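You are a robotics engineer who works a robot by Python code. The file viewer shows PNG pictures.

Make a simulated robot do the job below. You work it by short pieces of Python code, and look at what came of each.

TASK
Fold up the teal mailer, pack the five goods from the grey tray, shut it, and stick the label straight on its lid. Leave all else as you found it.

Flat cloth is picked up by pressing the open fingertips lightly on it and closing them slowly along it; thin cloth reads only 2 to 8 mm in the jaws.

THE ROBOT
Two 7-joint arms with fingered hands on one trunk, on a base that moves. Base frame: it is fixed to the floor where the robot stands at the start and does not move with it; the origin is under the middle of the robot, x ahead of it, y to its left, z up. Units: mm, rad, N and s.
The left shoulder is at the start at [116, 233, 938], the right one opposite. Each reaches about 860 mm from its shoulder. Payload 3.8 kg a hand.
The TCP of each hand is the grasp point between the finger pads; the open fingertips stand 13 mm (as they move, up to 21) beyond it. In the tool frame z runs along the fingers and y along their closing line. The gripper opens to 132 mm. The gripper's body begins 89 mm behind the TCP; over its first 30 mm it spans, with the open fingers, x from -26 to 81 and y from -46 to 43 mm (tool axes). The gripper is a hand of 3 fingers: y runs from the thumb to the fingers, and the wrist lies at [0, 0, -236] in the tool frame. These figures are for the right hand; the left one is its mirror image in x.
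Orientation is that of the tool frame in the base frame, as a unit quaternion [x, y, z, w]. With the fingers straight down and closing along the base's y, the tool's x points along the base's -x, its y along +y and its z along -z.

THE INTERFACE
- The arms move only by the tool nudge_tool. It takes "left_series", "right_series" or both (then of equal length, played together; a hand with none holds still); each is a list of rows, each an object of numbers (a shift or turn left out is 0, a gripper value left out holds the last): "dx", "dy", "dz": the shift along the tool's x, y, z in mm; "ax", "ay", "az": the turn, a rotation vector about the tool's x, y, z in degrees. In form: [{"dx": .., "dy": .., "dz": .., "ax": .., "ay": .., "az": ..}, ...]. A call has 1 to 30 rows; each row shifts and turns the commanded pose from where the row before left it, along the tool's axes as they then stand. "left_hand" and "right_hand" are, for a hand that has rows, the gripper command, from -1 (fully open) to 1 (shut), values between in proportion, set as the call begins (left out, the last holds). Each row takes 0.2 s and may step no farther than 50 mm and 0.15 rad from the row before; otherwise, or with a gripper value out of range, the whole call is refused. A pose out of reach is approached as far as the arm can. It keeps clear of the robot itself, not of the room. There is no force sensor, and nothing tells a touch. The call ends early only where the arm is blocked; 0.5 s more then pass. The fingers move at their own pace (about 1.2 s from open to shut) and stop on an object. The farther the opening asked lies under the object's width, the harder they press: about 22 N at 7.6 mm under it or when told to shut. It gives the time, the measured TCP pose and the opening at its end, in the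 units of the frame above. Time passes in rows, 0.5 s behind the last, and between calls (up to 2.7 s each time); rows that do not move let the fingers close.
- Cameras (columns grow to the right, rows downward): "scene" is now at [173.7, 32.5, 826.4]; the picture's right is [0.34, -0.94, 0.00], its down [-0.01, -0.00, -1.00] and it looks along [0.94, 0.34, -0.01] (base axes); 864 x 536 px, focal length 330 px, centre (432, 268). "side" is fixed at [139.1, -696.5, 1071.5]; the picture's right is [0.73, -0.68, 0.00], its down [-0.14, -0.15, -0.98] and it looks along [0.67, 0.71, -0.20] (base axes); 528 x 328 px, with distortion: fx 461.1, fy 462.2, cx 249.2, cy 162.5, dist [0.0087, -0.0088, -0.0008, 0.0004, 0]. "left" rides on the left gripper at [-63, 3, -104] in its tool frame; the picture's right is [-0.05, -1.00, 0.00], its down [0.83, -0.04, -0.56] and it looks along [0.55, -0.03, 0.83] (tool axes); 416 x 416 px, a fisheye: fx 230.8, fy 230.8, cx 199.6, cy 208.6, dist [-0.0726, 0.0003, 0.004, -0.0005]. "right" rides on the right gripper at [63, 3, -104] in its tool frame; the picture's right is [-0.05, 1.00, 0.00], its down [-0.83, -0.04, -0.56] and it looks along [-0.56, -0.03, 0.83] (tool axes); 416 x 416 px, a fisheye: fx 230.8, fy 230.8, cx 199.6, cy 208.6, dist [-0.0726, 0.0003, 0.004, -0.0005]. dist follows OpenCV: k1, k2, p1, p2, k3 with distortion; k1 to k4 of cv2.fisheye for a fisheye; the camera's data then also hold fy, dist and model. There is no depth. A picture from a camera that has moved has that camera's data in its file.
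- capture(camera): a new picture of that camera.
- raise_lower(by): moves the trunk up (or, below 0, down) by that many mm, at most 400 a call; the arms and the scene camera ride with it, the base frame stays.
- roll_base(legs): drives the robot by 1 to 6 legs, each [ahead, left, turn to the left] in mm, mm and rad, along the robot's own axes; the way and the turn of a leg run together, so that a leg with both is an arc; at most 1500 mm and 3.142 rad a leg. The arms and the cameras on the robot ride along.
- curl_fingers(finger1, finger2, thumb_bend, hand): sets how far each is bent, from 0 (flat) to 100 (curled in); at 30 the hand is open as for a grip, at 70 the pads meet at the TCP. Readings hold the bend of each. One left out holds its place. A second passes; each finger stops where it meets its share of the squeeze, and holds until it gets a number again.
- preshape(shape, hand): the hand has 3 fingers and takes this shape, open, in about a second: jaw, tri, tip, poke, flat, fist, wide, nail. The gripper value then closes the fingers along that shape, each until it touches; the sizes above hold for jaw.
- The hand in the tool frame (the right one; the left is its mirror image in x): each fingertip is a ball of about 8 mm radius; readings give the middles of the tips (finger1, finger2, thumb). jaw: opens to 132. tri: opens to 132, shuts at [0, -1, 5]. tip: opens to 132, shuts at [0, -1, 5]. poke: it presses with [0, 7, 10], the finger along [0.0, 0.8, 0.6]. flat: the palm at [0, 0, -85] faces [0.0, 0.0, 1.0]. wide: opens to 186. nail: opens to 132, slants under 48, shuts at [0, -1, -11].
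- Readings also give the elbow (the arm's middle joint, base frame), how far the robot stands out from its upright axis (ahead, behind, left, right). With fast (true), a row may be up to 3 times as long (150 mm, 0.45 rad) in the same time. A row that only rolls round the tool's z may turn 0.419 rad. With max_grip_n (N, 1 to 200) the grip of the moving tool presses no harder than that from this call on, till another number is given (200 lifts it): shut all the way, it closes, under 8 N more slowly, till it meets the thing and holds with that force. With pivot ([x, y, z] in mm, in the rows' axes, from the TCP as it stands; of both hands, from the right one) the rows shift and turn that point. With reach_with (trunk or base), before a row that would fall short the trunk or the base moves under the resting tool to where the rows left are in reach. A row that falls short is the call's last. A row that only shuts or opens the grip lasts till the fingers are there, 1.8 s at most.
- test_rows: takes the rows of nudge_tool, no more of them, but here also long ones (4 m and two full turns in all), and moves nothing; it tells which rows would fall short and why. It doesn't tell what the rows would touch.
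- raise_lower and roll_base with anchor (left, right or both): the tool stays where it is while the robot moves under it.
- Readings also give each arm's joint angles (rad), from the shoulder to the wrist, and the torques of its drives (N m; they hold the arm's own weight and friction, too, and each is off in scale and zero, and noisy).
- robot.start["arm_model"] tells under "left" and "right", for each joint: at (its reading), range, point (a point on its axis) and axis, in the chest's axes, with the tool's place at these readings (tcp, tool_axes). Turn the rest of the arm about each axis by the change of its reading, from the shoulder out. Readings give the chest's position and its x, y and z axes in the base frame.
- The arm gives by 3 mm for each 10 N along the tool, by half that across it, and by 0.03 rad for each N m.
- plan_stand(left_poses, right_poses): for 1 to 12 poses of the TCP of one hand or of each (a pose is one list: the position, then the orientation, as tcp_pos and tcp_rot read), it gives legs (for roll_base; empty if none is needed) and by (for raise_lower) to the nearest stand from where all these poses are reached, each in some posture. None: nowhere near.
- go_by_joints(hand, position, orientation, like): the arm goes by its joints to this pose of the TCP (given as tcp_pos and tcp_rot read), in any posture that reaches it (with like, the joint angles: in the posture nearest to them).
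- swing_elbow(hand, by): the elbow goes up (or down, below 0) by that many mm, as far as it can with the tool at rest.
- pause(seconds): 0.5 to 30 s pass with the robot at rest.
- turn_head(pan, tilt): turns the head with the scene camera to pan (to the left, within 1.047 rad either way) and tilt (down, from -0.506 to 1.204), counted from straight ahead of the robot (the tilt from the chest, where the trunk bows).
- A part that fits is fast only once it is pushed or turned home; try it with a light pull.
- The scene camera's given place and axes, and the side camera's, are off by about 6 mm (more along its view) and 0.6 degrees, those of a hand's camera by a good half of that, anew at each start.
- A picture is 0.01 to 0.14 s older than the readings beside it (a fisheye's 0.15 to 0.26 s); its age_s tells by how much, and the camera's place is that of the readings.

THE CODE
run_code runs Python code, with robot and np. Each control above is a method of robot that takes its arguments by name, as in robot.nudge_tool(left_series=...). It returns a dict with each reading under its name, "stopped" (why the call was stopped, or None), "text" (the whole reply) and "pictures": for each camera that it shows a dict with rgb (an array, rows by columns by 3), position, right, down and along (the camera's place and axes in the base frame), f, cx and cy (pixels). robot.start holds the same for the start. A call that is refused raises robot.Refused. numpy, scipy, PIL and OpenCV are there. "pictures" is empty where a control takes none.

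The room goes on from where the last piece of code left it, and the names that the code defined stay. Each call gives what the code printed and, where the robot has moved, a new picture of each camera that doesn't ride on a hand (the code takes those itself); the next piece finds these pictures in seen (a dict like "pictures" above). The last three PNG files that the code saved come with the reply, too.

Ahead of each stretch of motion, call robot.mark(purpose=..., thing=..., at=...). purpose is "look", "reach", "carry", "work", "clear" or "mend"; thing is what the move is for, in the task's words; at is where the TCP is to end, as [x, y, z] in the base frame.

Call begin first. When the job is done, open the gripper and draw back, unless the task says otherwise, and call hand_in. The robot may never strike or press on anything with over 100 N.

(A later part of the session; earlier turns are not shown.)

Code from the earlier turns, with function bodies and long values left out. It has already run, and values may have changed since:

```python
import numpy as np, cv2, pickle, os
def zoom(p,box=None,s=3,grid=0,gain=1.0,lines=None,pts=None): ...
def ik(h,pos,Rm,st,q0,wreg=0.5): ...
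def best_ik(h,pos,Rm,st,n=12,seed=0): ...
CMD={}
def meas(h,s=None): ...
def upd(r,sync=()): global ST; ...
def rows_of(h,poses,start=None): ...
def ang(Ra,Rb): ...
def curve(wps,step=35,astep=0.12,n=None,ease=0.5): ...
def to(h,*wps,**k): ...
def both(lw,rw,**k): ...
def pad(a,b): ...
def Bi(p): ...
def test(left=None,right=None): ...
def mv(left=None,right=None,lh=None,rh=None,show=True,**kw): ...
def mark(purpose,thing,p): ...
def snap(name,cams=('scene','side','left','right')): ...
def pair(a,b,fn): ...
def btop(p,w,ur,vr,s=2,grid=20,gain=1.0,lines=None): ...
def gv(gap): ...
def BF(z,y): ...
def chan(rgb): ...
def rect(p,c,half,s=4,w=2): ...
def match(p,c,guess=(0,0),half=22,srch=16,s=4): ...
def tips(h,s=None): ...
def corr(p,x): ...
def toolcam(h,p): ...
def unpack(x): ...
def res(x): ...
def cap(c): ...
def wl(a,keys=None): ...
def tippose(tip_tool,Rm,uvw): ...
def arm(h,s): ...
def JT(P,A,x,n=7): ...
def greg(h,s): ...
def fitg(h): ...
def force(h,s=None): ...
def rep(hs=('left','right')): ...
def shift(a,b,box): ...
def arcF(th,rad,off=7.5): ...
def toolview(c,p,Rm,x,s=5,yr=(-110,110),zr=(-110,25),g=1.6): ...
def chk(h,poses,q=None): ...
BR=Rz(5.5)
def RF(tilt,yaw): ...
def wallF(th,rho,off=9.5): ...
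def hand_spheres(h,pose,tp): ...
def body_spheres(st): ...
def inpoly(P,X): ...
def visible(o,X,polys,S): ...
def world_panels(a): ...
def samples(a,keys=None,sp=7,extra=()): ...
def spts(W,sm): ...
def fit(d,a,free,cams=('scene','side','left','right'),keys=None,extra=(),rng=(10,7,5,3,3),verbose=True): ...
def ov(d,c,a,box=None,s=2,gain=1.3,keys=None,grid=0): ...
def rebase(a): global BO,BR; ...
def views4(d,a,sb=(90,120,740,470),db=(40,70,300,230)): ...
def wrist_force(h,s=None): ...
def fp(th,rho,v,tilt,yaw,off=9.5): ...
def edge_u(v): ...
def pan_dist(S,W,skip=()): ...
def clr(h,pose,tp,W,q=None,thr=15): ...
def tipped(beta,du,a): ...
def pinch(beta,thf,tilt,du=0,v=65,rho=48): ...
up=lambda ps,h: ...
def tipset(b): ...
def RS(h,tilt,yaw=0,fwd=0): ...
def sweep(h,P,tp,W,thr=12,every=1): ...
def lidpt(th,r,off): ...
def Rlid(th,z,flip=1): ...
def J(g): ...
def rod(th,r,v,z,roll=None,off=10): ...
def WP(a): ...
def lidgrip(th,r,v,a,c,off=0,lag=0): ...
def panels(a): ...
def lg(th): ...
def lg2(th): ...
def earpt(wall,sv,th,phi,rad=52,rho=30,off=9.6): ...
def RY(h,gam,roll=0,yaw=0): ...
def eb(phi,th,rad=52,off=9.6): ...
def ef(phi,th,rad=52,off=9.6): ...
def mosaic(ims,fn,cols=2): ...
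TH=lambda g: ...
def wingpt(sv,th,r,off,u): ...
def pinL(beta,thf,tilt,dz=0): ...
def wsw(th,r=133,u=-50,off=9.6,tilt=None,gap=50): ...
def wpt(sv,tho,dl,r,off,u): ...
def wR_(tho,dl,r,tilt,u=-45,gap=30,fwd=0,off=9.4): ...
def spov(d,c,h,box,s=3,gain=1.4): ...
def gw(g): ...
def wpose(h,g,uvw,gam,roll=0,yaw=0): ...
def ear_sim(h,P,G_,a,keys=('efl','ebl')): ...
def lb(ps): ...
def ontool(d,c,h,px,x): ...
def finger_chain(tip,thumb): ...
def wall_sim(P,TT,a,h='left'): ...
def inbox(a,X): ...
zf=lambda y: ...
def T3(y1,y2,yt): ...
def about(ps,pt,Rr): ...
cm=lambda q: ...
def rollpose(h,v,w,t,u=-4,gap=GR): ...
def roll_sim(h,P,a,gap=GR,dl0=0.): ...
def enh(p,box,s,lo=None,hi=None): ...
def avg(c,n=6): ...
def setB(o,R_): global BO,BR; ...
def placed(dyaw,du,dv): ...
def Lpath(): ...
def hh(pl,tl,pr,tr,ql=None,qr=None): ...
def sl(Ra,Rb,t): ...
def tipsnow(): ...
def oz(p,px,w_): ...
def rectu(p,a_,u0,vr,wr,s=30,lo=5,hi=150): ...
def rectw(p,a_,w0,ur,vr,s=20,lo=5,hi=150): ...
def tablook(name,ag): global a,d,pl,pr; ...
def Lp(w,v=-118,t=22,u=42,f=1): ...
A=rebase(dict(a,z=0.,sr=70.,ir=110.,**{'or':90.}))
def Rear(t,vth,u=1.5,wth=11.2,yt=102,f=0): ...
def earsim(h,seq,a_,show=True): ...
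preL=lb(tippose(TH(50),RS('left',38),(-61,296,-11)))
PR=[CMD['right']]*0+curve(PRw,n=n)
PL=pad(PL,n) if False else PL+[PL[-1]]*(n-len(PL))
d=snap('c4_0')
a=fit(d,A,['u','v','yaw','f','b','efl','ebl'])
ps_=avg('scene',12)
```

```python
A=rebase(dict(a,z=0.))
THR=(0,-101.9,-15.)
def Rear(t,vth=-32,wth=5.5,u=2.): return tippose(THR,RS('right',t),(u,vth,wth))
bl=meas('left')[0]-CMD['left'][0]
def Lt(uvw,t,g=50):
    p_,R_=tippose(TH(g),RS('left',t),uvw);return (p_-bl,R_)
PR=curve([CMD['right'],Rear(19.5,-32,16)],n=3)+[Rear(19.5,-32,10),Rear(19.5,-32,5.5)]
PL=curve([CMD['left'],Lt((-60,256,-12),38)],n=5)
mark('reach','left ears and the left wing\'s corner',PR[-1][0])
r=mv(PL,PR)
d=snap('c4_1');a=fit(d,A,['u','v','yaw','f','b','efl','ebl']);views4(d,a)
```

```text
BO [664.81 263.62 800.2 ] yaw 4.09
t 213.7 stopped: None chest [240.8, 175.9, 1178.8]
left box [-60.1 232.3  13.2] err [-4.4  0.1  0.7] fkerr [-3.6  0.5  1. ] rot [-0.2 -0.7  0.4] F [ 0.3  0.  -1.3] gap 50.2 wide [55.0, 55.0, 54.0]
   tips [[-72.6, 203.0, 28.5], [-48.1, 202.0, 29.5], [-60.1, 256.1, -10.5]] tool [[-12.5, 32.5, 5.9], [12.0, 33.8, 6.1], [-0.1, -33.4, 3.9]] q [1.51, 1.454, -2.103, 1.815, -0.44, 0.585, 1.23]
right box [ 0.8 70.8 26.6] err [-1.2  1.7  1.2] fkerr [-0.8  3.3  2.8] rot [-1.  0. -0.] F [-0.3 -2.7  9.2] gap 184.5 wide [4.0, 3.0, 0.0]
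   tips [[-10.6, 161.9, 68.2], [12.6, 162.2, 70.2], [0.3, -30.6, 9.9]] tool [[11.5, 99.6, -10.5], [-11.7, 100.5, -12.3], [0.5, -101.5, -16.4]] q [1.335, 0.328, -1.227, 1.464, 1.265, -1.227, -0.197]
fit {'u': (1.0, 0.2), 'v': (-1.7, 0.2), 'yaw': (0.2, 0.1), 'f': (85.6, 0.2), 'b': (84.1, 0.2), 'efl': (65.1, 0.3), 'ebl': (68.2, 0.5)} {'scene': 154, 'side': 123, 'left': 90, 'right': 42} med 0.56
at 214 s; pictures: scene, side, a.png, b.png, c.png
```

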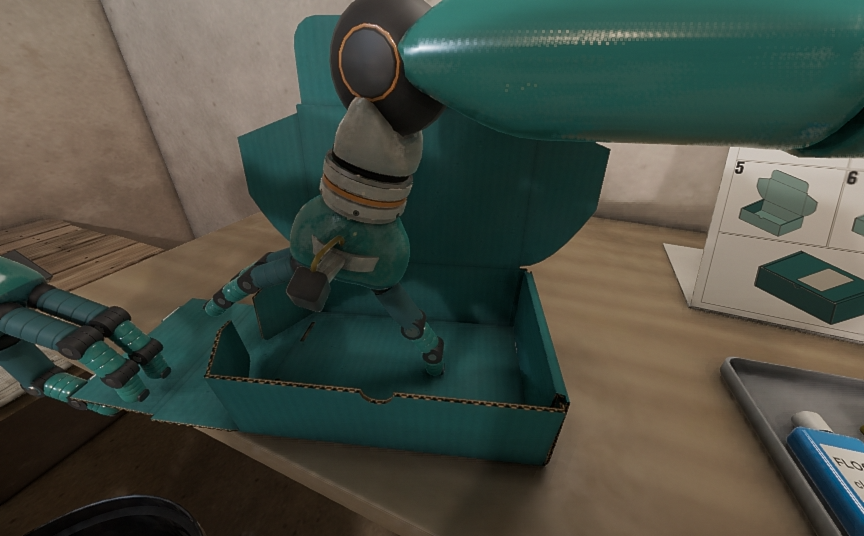

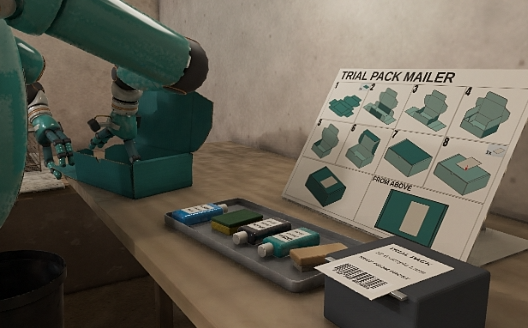

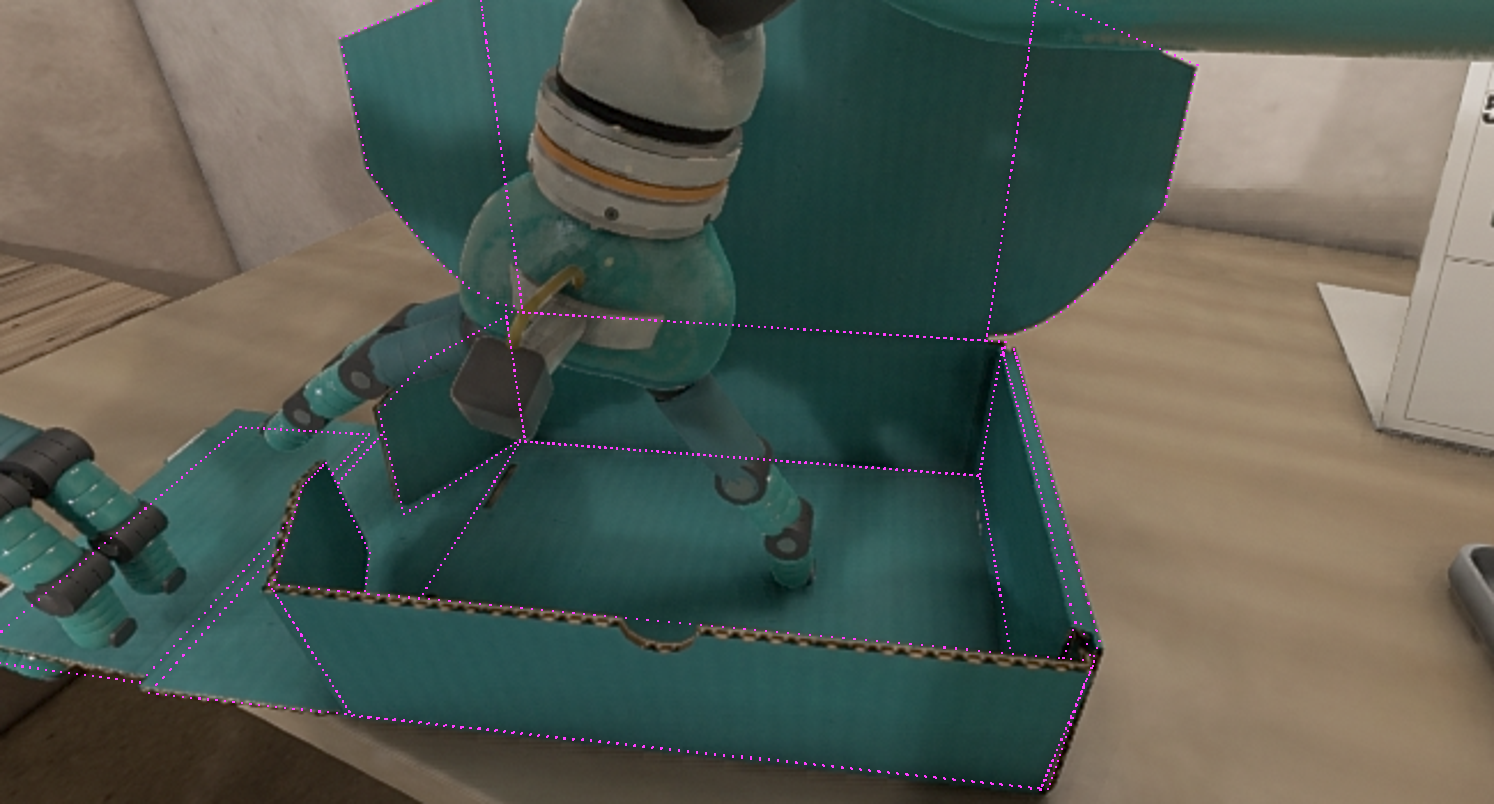

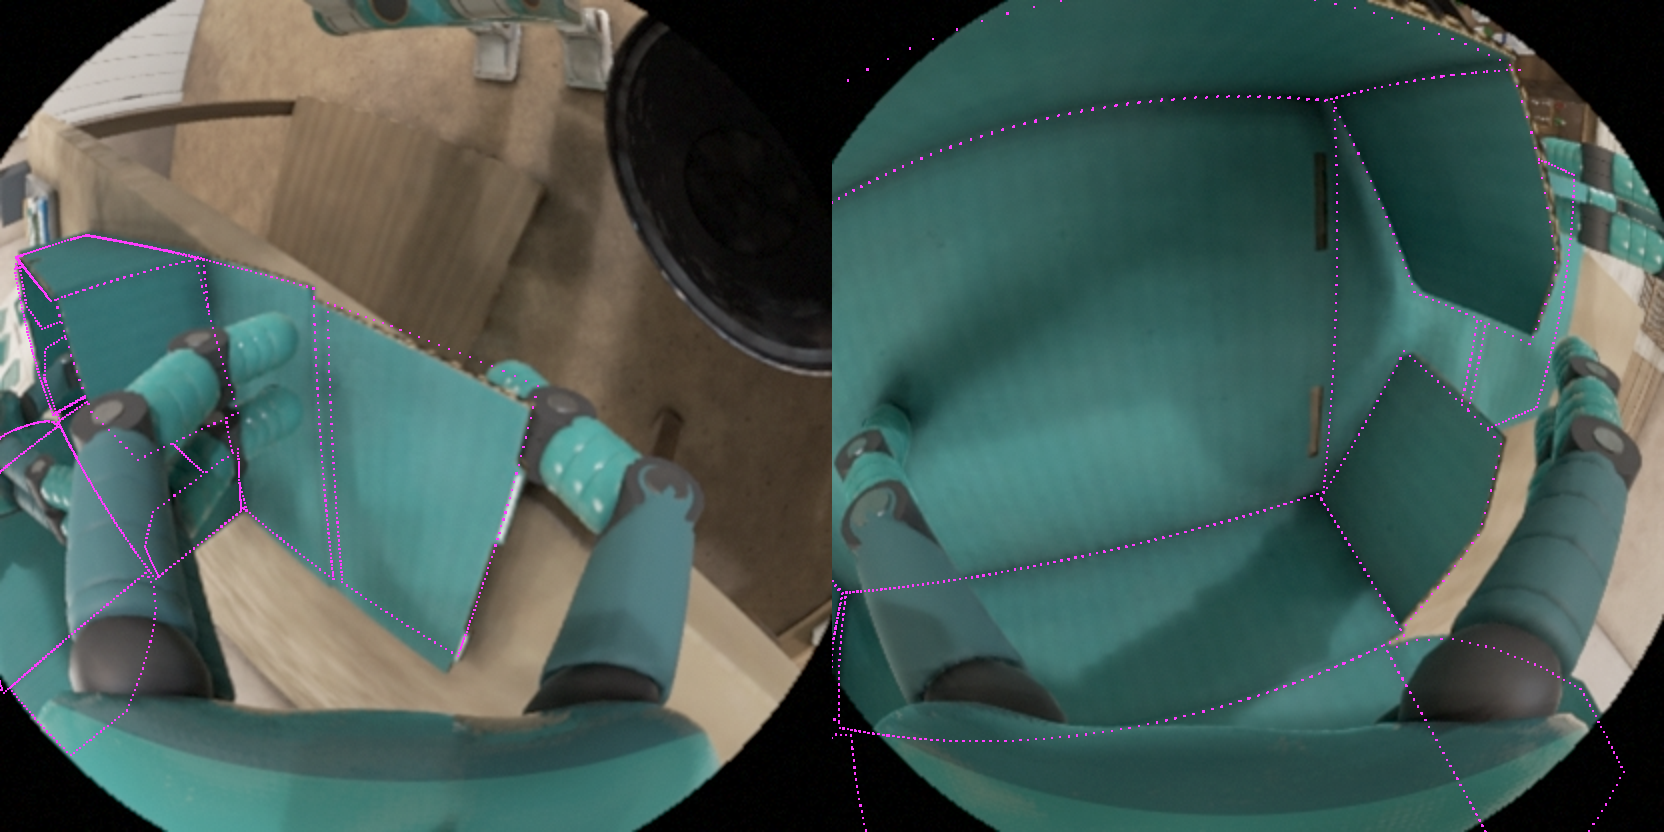

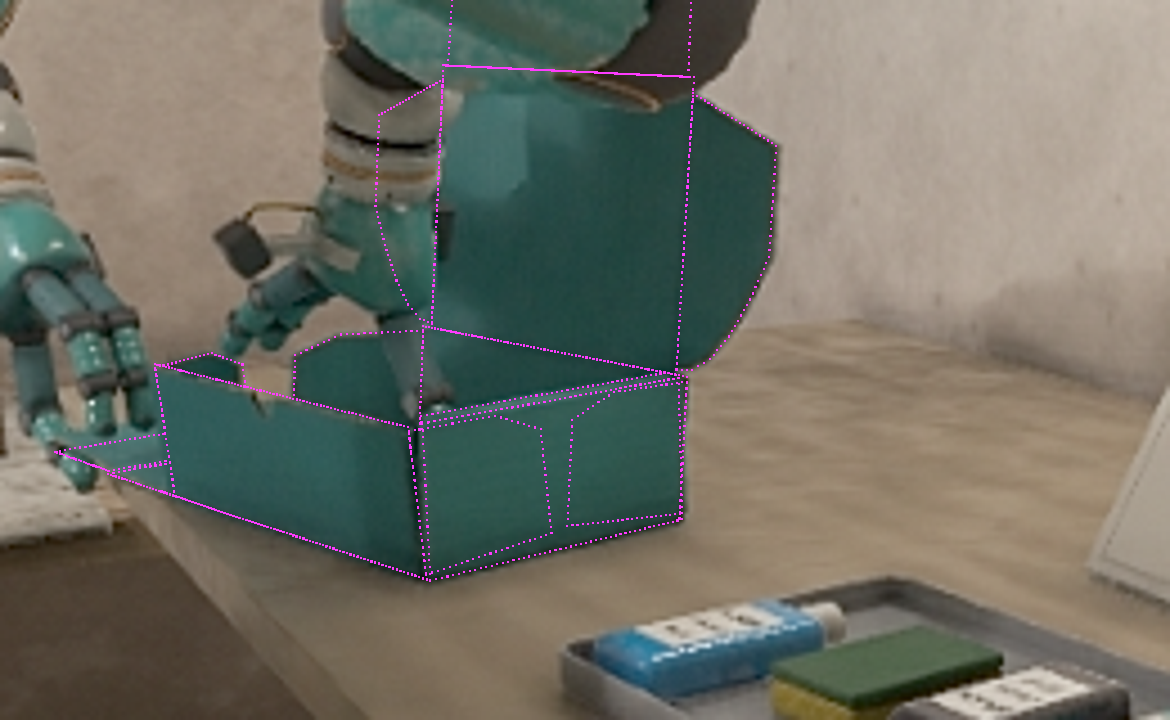

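```python
mark('work','left ears of the mailer (hold them in)',CMD['right'][0])
r=upd(robot.curl_fingers(finger1=50,finger2=50,hand='right'));rep(('right',))
d=snap('c4_2');a=fit(d,dict(A,efl=98,ebl=98,ol=4),['u','v','yaw','f','b','efl','ebl','ol'],rng=(16,10,7,5,3,3));views4(d,a)
```

```text
t 214.9 stopped: None chest [240.9, 175.7, 1178.7]
right box [ 0.2 70.7 27.8] err [-1.8  1.7  2.4] fkerr [0.4 2.1 2.8] rot [-0.8  0.3 -0.7] F [ 0.6 -2.8  8.8] gap 153.3 fingers [36.0, 39.0, 0.0]
   tips [[-10.4, 134.4, 41.6], [13.5, 128.0, 38.4], [-0.9, -31.9, 9.7]] tool [[11.4, 64.6, 7.3], [-12.5, 57.8, 8.3], [-0.2, -103.0, -15.7]] q [1.333, 0.332, -1.225, 1.466, 1.264, -1.225, -0.187]
fit {'u': (-3.0, 0.3), 'v': (-0.6, 0.2), 'yaw': (1.4, 0.1), 'f': (87.0, 0.2), 'b': (83.0, 0.2), 'efl': (88.5, 0.4), 'ebl': (98.2, 0.3), 'ol': (4.0, 0.1)} {'scene': 169, 'side': 115, 'left': 114, 'right': 37} med 0.52
at 215 s; pictures: scene, side, a.png, b.png, c.png
```

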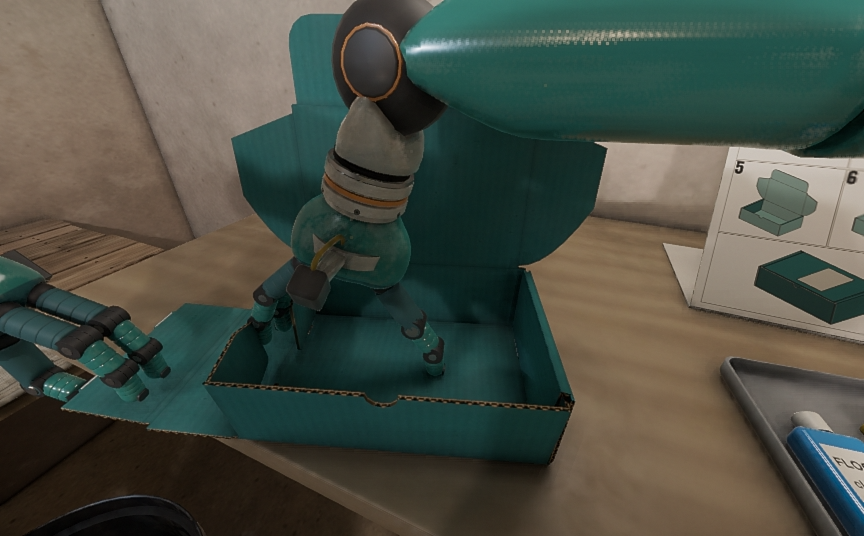

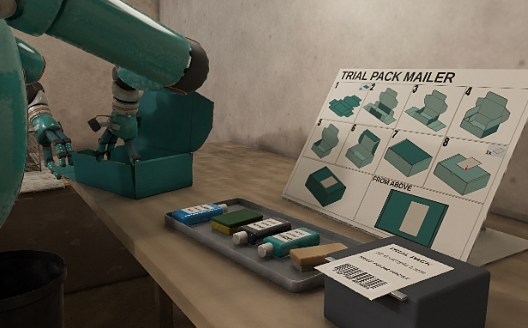

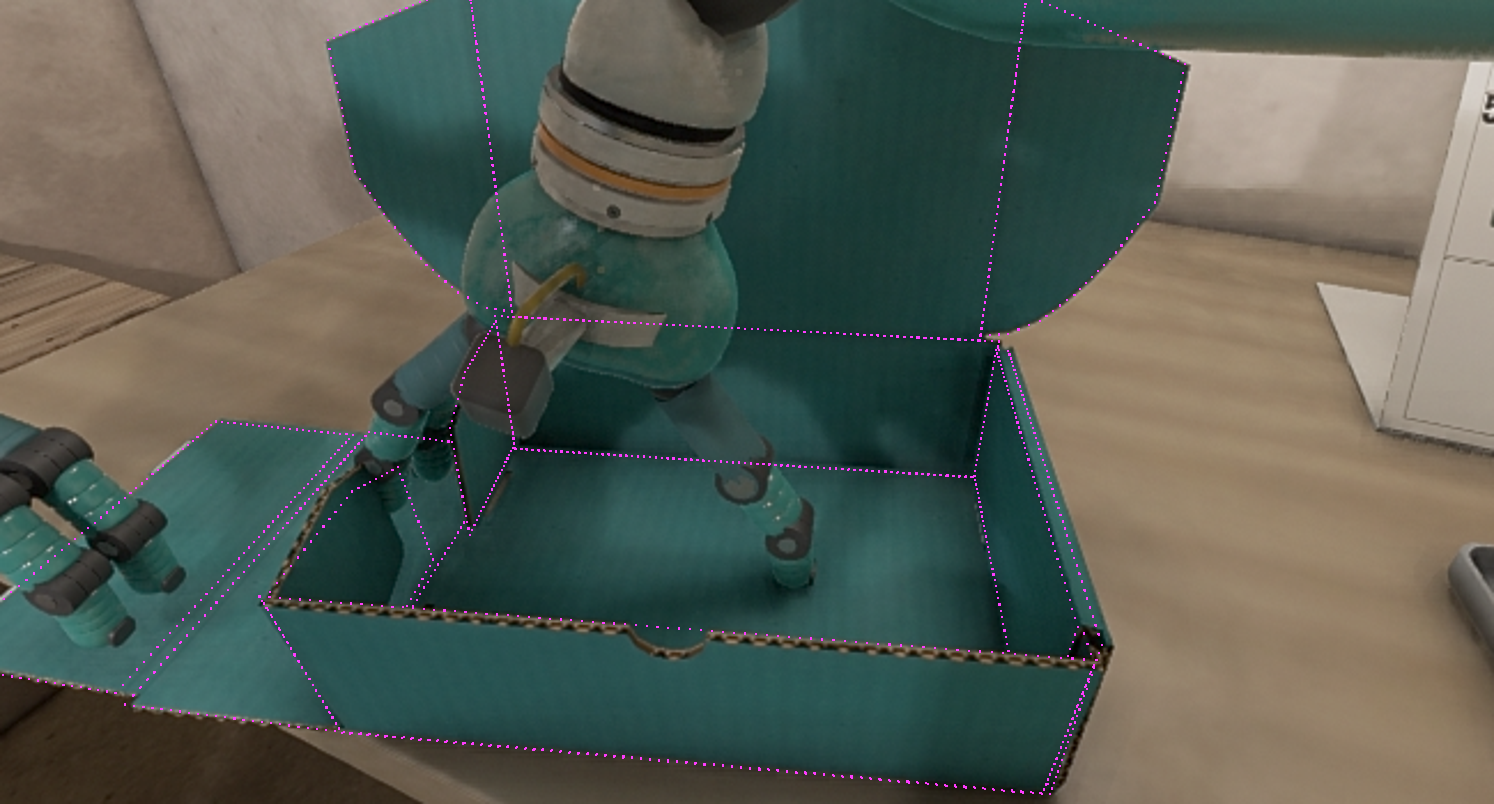

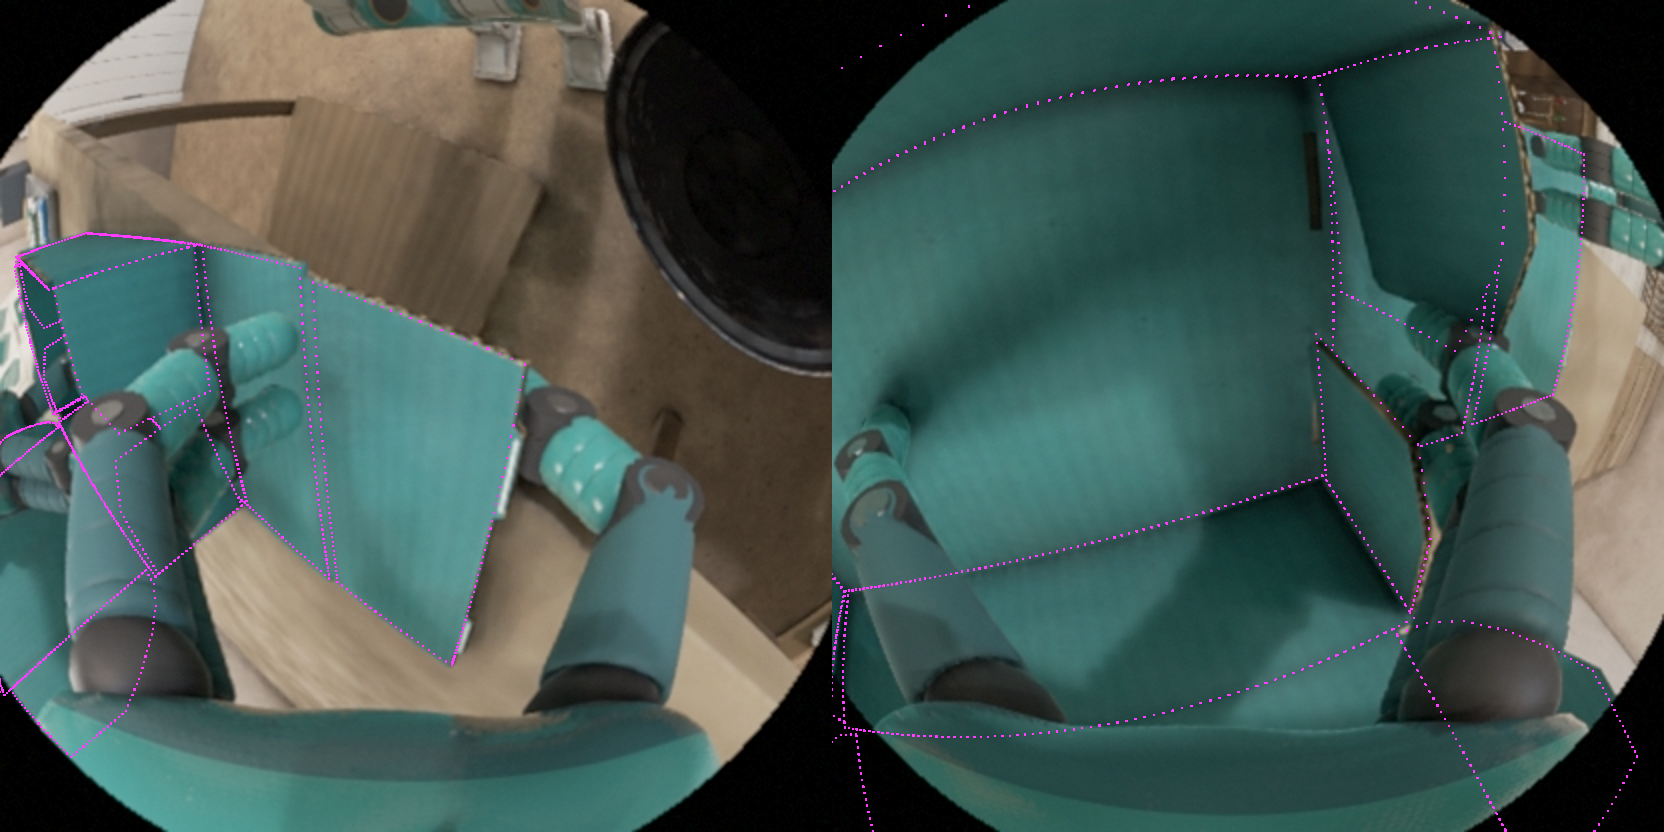

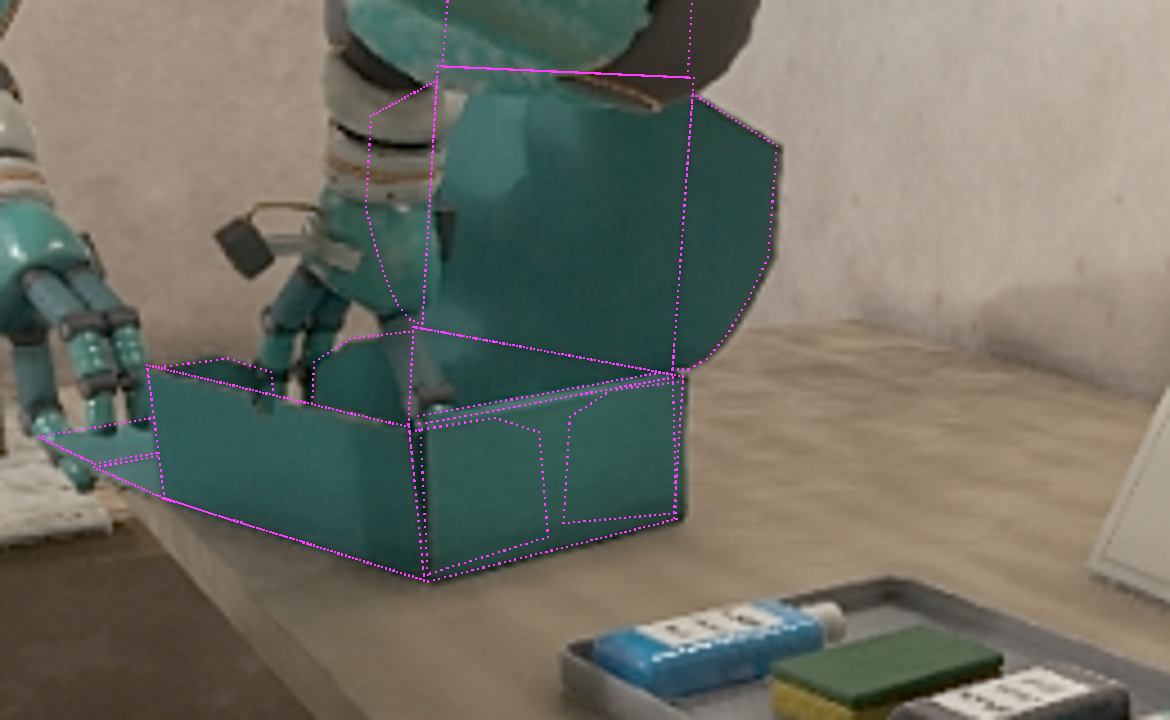

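```python
print(tipsnow()['right'])
d=snap('c4_3');a=fit(d,dict(a,efl=78,f=84,ebl=100),['u','v','yaw','f','b','efl','ebl','ol'],rng=(10,7,5,3,3));print(a)
W=world_panels(a)
for k in ('efl','ebl'): print(k,[Bi(x).round().astype(int).tolist() for x in W[k]])
pair(ov(d,'right',a,(220,0,416,330),3),enh(avg('scene',6),(490,260,590,470),4.6,5,110),'a.png')
zoom(d['scene'],(190,260,340,420),6,gain=1.6).save('b.png')
```

```text
[[  11.8   57.2   10.3]
 [ -11.7   48.9   10.5]
 [   0.2 -102.9  -14.6]]
fit {'u': (-2.6, 0.2), 'v': (-0.8, 0.2), 'yaw': (1.6, 0.1), 'f': (86.5, 0.2), 'b': (83.2, 0.2), 'efl': (78.9, 0.4), 'ebl': (100.3, 0.2), 'ol': (4.0, 0.1)} {'scene': 171, 'side': 118, 'left': 114, 'right': 51} med 0.47
{'f': 86.46077100154096, 'u': -2.5733930515764363, 'yaw': 1.5531123118939658, 'v': -0.7550234581621992, 'efl': 78.92801173993894, 'efr': 90.0, 'b': 83.17185773839768, 'lid': -0.5, 'ebr': 90.0, 'or': 90.0, 'sr': 70.0, 'roll': 0, 'z': 0.0, 'ir': 110.0, 'ebl': 100.25986897353108, 'ol': 4.015431203486236, 'pitch': 0}
efl [[-82, 115, 4], [-12, 130, 8], [-15, 130, 60], [-40, 125, 71], [-86, 115, 72], [-82, 115, 4]]
ebl [[71, 119, 4], [1, 104, 12], [7, 104, 64], [33, 109, 74], [79, 119, 72], [71, 119, 4]]
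at 215 s; pictures: scene, side, a.png, b.png
```

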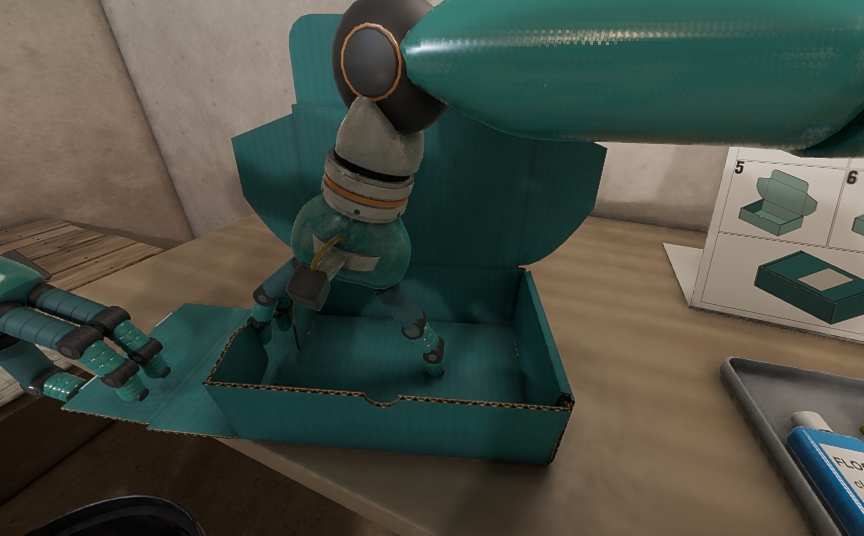

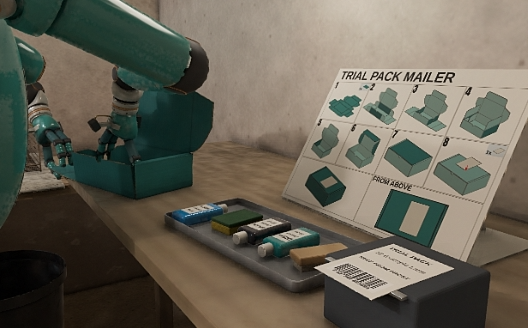

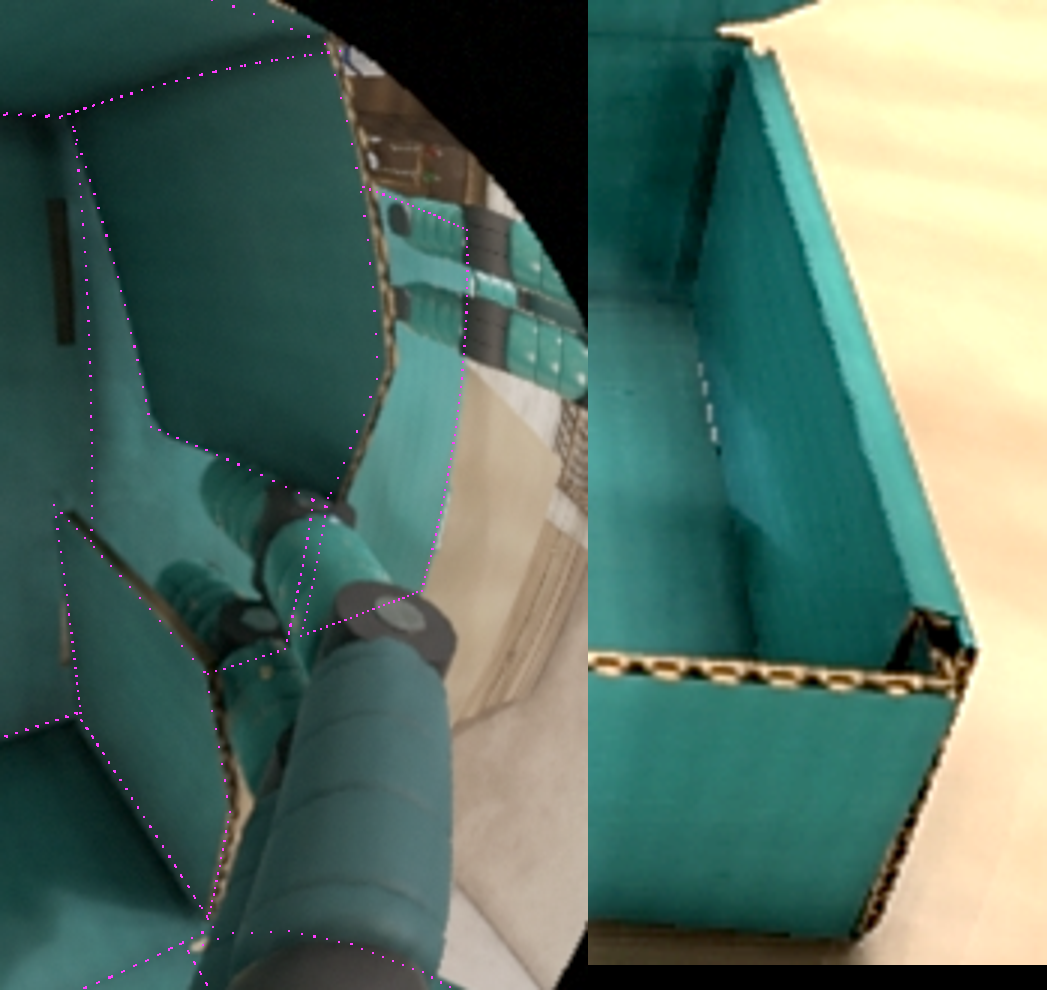

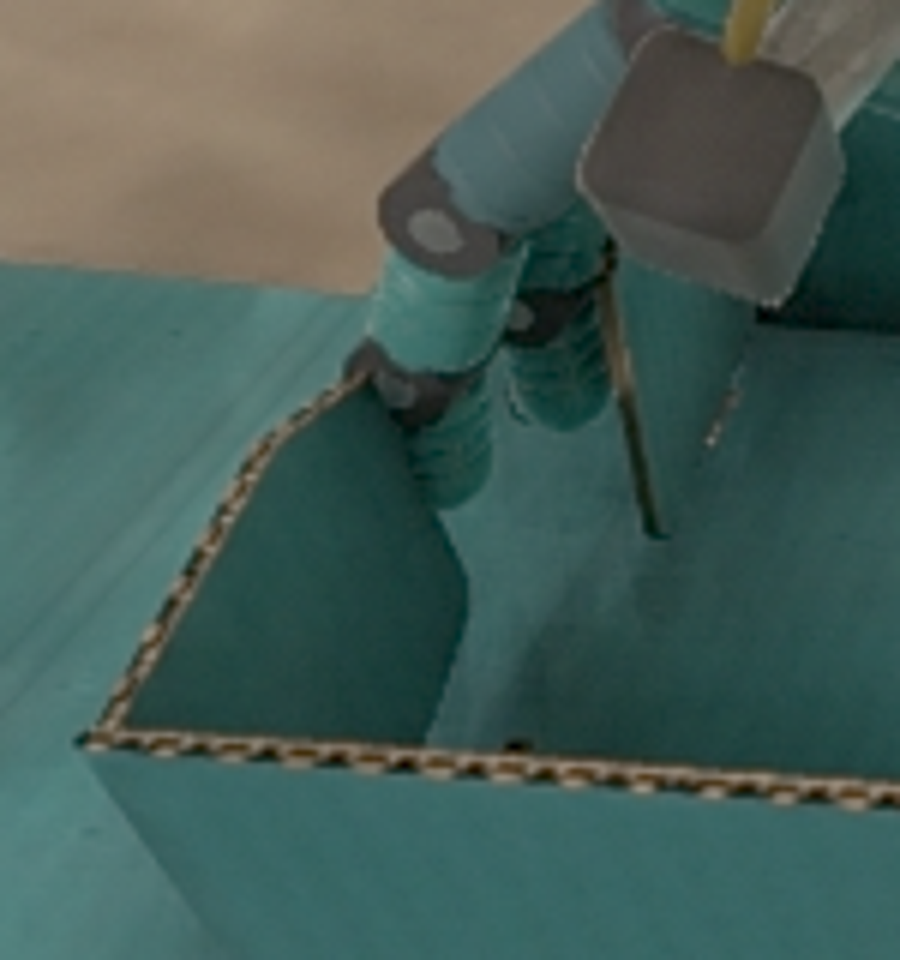

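```python
r=upd(robot.curl_fingers(finger1=64,finger2=50,hand='right'));rep(('right',))
d=snap('c4_4');a=fit(d,dict(a,efl=90,ebl=102),['u','v','yaw','f','b','efl','ebl','ol'],rng=(16,10,7,5,3,3))
W=world_panels(a)
for k in ('efl','ebl'): print(k,[Bi(x).round().astype(int).tolist() for x in W[k]])
pair(ov(d,'right',a,(200,0,416,330),3),zoom(d['scene'],(190,260,340,420),6,gain=1.6),'a.png')
```

```text
t 216.0 stopped: None chest [240.9, 175.7, 1178.7]
right box [ 0.2 70.4 27.5] err [-1.8  1.4  2.1] fkerr [0.4 1.5 2.6] rot [-1.1  0.3 -0.8] F [ 0.4 -3.   8.2] gap 144.2 fingers [42.0, 43.0, 0.0]
   tips [[-11.0, 124.1, 36.3], [12.8, 122.6, 37.3], [-1.1, -32.2, 9.8]] tool [[12.0, 53.5, 8.6], [-11.8, 52.8, 7.2], [-0.2, -103.0, -15.7]] q [1.335, 0.332, -1.227, 1.466, 1.264, -1.227, -0.185]
fit {'u': (-3.3, 0.2), 'v': (-1.1, 0.2), 'yaw': (1.9, 0.1), 'f': (86.7, 0.2), 'b': (83.2, 0.2), 'efl': (82.1, 0.4), 'ebl': (97.6, 0.3), 'ol': (3.9, 0.1)} {'scene': 172, 'side': 113, 'left': 117, 'right': 47} med 0.52
efl [[-84, 114, 4], [-13, 126, 8], [-16, 126, 60], [-41, 122, 71], [-88, 114, 72], [-84, 114, 4]]
ebl [[69, 119, 4], [-1, 107, 12], [5, 107, 64], [31, 111, 74], [78, 119, 72], [69, 119, 4]]
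at 216 s; pictures: scene, side, a.png
```

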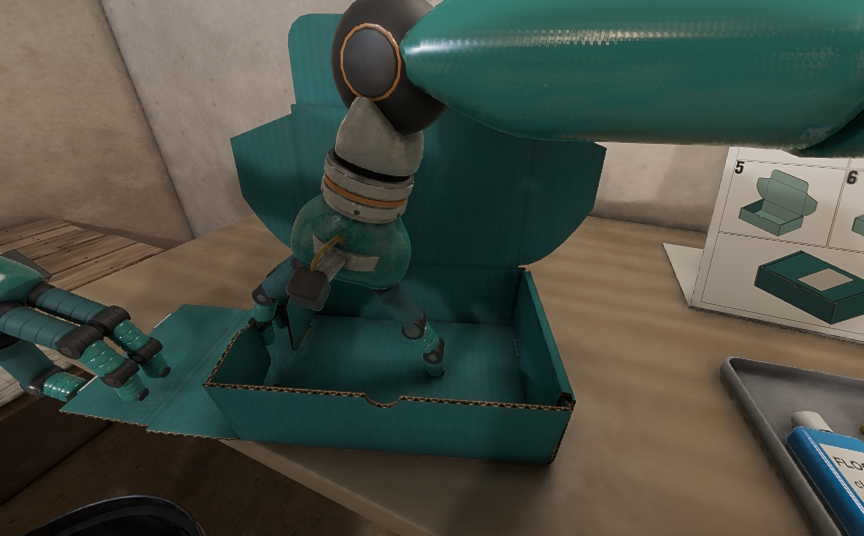

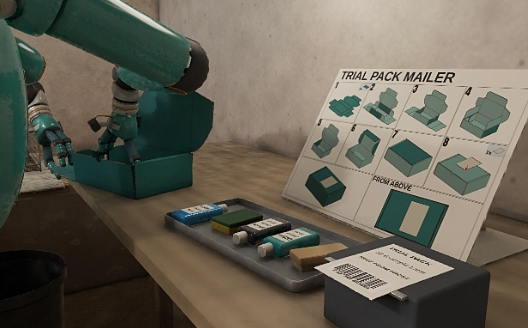

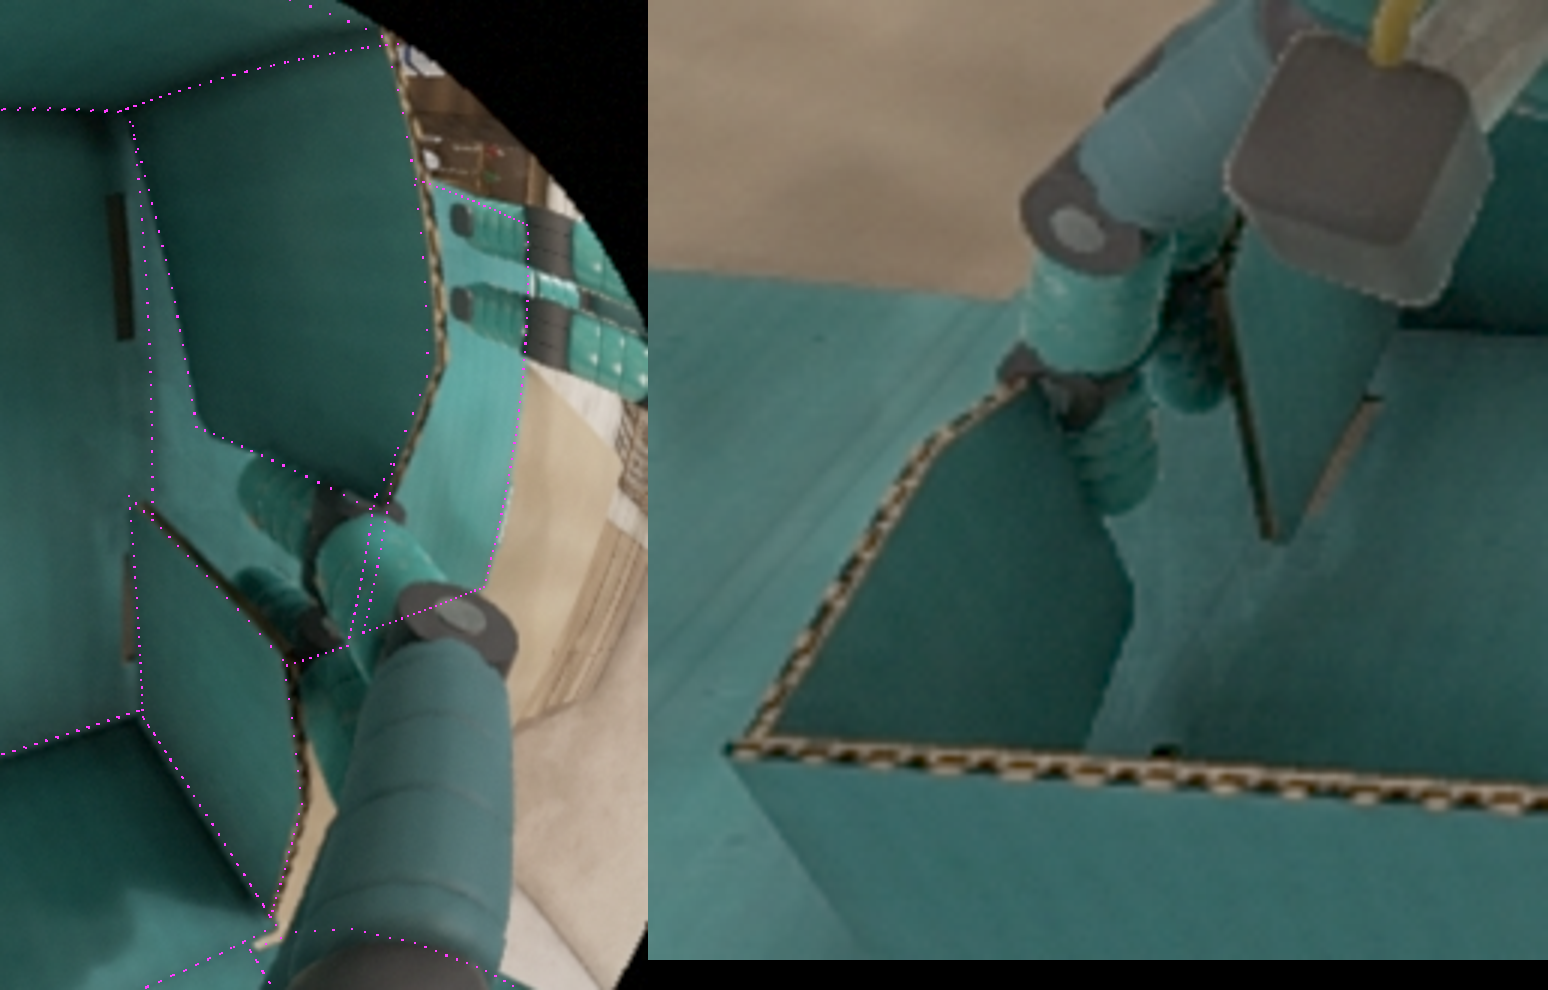

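```python
A=rebase(dict(a,z=0.));Wp=WP(A)
bl=BR@np.array([-3,0.3,1.0])
th0=Bi(tips('left')[2]);print(th0.round(1))
def Lw(tho,dl_,r_,t_,u_,g=50): return Lt(wpt(1,tho,dl_,r_,10,u_),t_,g)
wps=[CMD['left'],Lw(8,6,133,39,th0[0]),Lw(28,16,129,42,-36),Lw(48,20,124,46,-20),Lw(62,20,122,50,-10)]
PL=curve(wps,step=25);print(len(PL))
ql=np.array(ST['left_joint angles']);qr=np.array(ST['right_joint angles'])
for ps in PL:
    ql,e=ik('left',ps[0],ps[1],ST,ql,0.5)
    print(Bi(ps[0]+bl+ps[1]@TH(50)).round(),hh(ps,J(50),CMD['right'],ST['right_fingertips'],ql,qr)[0],{k:(float(v[0]),v[1]) for k,v in clr('left',ps,J(50),{k:Wp[k] for k in ('dl','lid','efl','ebl','f')},ql,15).items()})
mark('work','left side wall of the mailer (fold it up)',PL[-1][0])
r=mv(PL,None)
d=snap('c4_5');a=fit(d,dict(A,ol=62,sl=10,il=10,efl=88),['u','v','yaw','f','b','efl','ebl','ol','sl'],rng=(16,10,7,5,3,3));views4(d,a)
```

```text
BO [661.65 262.27 800.2 ] yaw 5.98
[-48.1 259.1 -10. ]
9
[-47. 257.   1.] 68.5 {'table': (-8.4, 'th.14')}
[-48. 253.  17.] 65.3 {'table': (7.4, 'th.14')}
[-46. 247.  35.] 62.3 {}
[-40. 238.  55.] 60.7 {}
[-33. 227.  73.] 55.0 {}
[-26. 212.  88.] 50.0 {}
[-19. 197.  99.] 49.2 {}
[-14. 183. 107.] 50.9 {}
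[-10. 172. 112.] 45.4 {}
t 218.3 stopped: None chest [240.9, 175.7, 1178.7]
left box [-11.5 155.6 139.1] err [-4.5  1.7 -0.9] fkerr [-4.1  3.   0.3] rot [ 0.1 -0.7  0.3] F [-0.1 -0.3 -2.5] gap 49.2 wide [55.0, 55.0, 55.0]
   tips [[-24.1, 130.1, 160.0], [0.4, 129.2, 161.2], [-11.3, 174.1, 111.0]] tool [[-12.5, 32.5, 5.9], [12.0, 33.8, 6.1], [-0.1, -33.4, 3.9]] q [1.681, 1.503, -1.976, 1.908, -0.316, 0.693, 1.396]
right box [ 5.6 71.3 27.3] err [-2.   1.4  1.9] fkerr [-0.   1.9  2.5] rot [-1.1  0.2 -0.7] F [-0.3 -4.3  8.1] gap 140.9 fingers [44.0, 42.0, 0.0]
   tips [[-4.0, 122.4, 37.2], [19.8, 123.5, 39.2], [1.1, -31.3, 9.6]] tool [[11.9, 51.1, 6.6], [-11.8, 53.8, 5.3], [-0.2, -103.0, -15.7]] q [1.335, 0.33, -1.227, 1.466, 1.262, -1.229, -0.185]
fit {'u': (0.7, 0.2), 'v': (-0.9, 0.2), 'yaw': (0.2, 0.1), 'f': (86.0, 0.2), 'b': (83.8, 0.1), 'efl': (84.6, 0.4), 'ebl': (95.6, 0.3), 'ol': (61.7, 0.4), 'sl': (7.9, 0.8)} {'scene': 168, 'side': 128, 'left': 124, 'right': 30} med 0.53
at 218 s; pictures: scene, side, a.png, b.png, c.png
```

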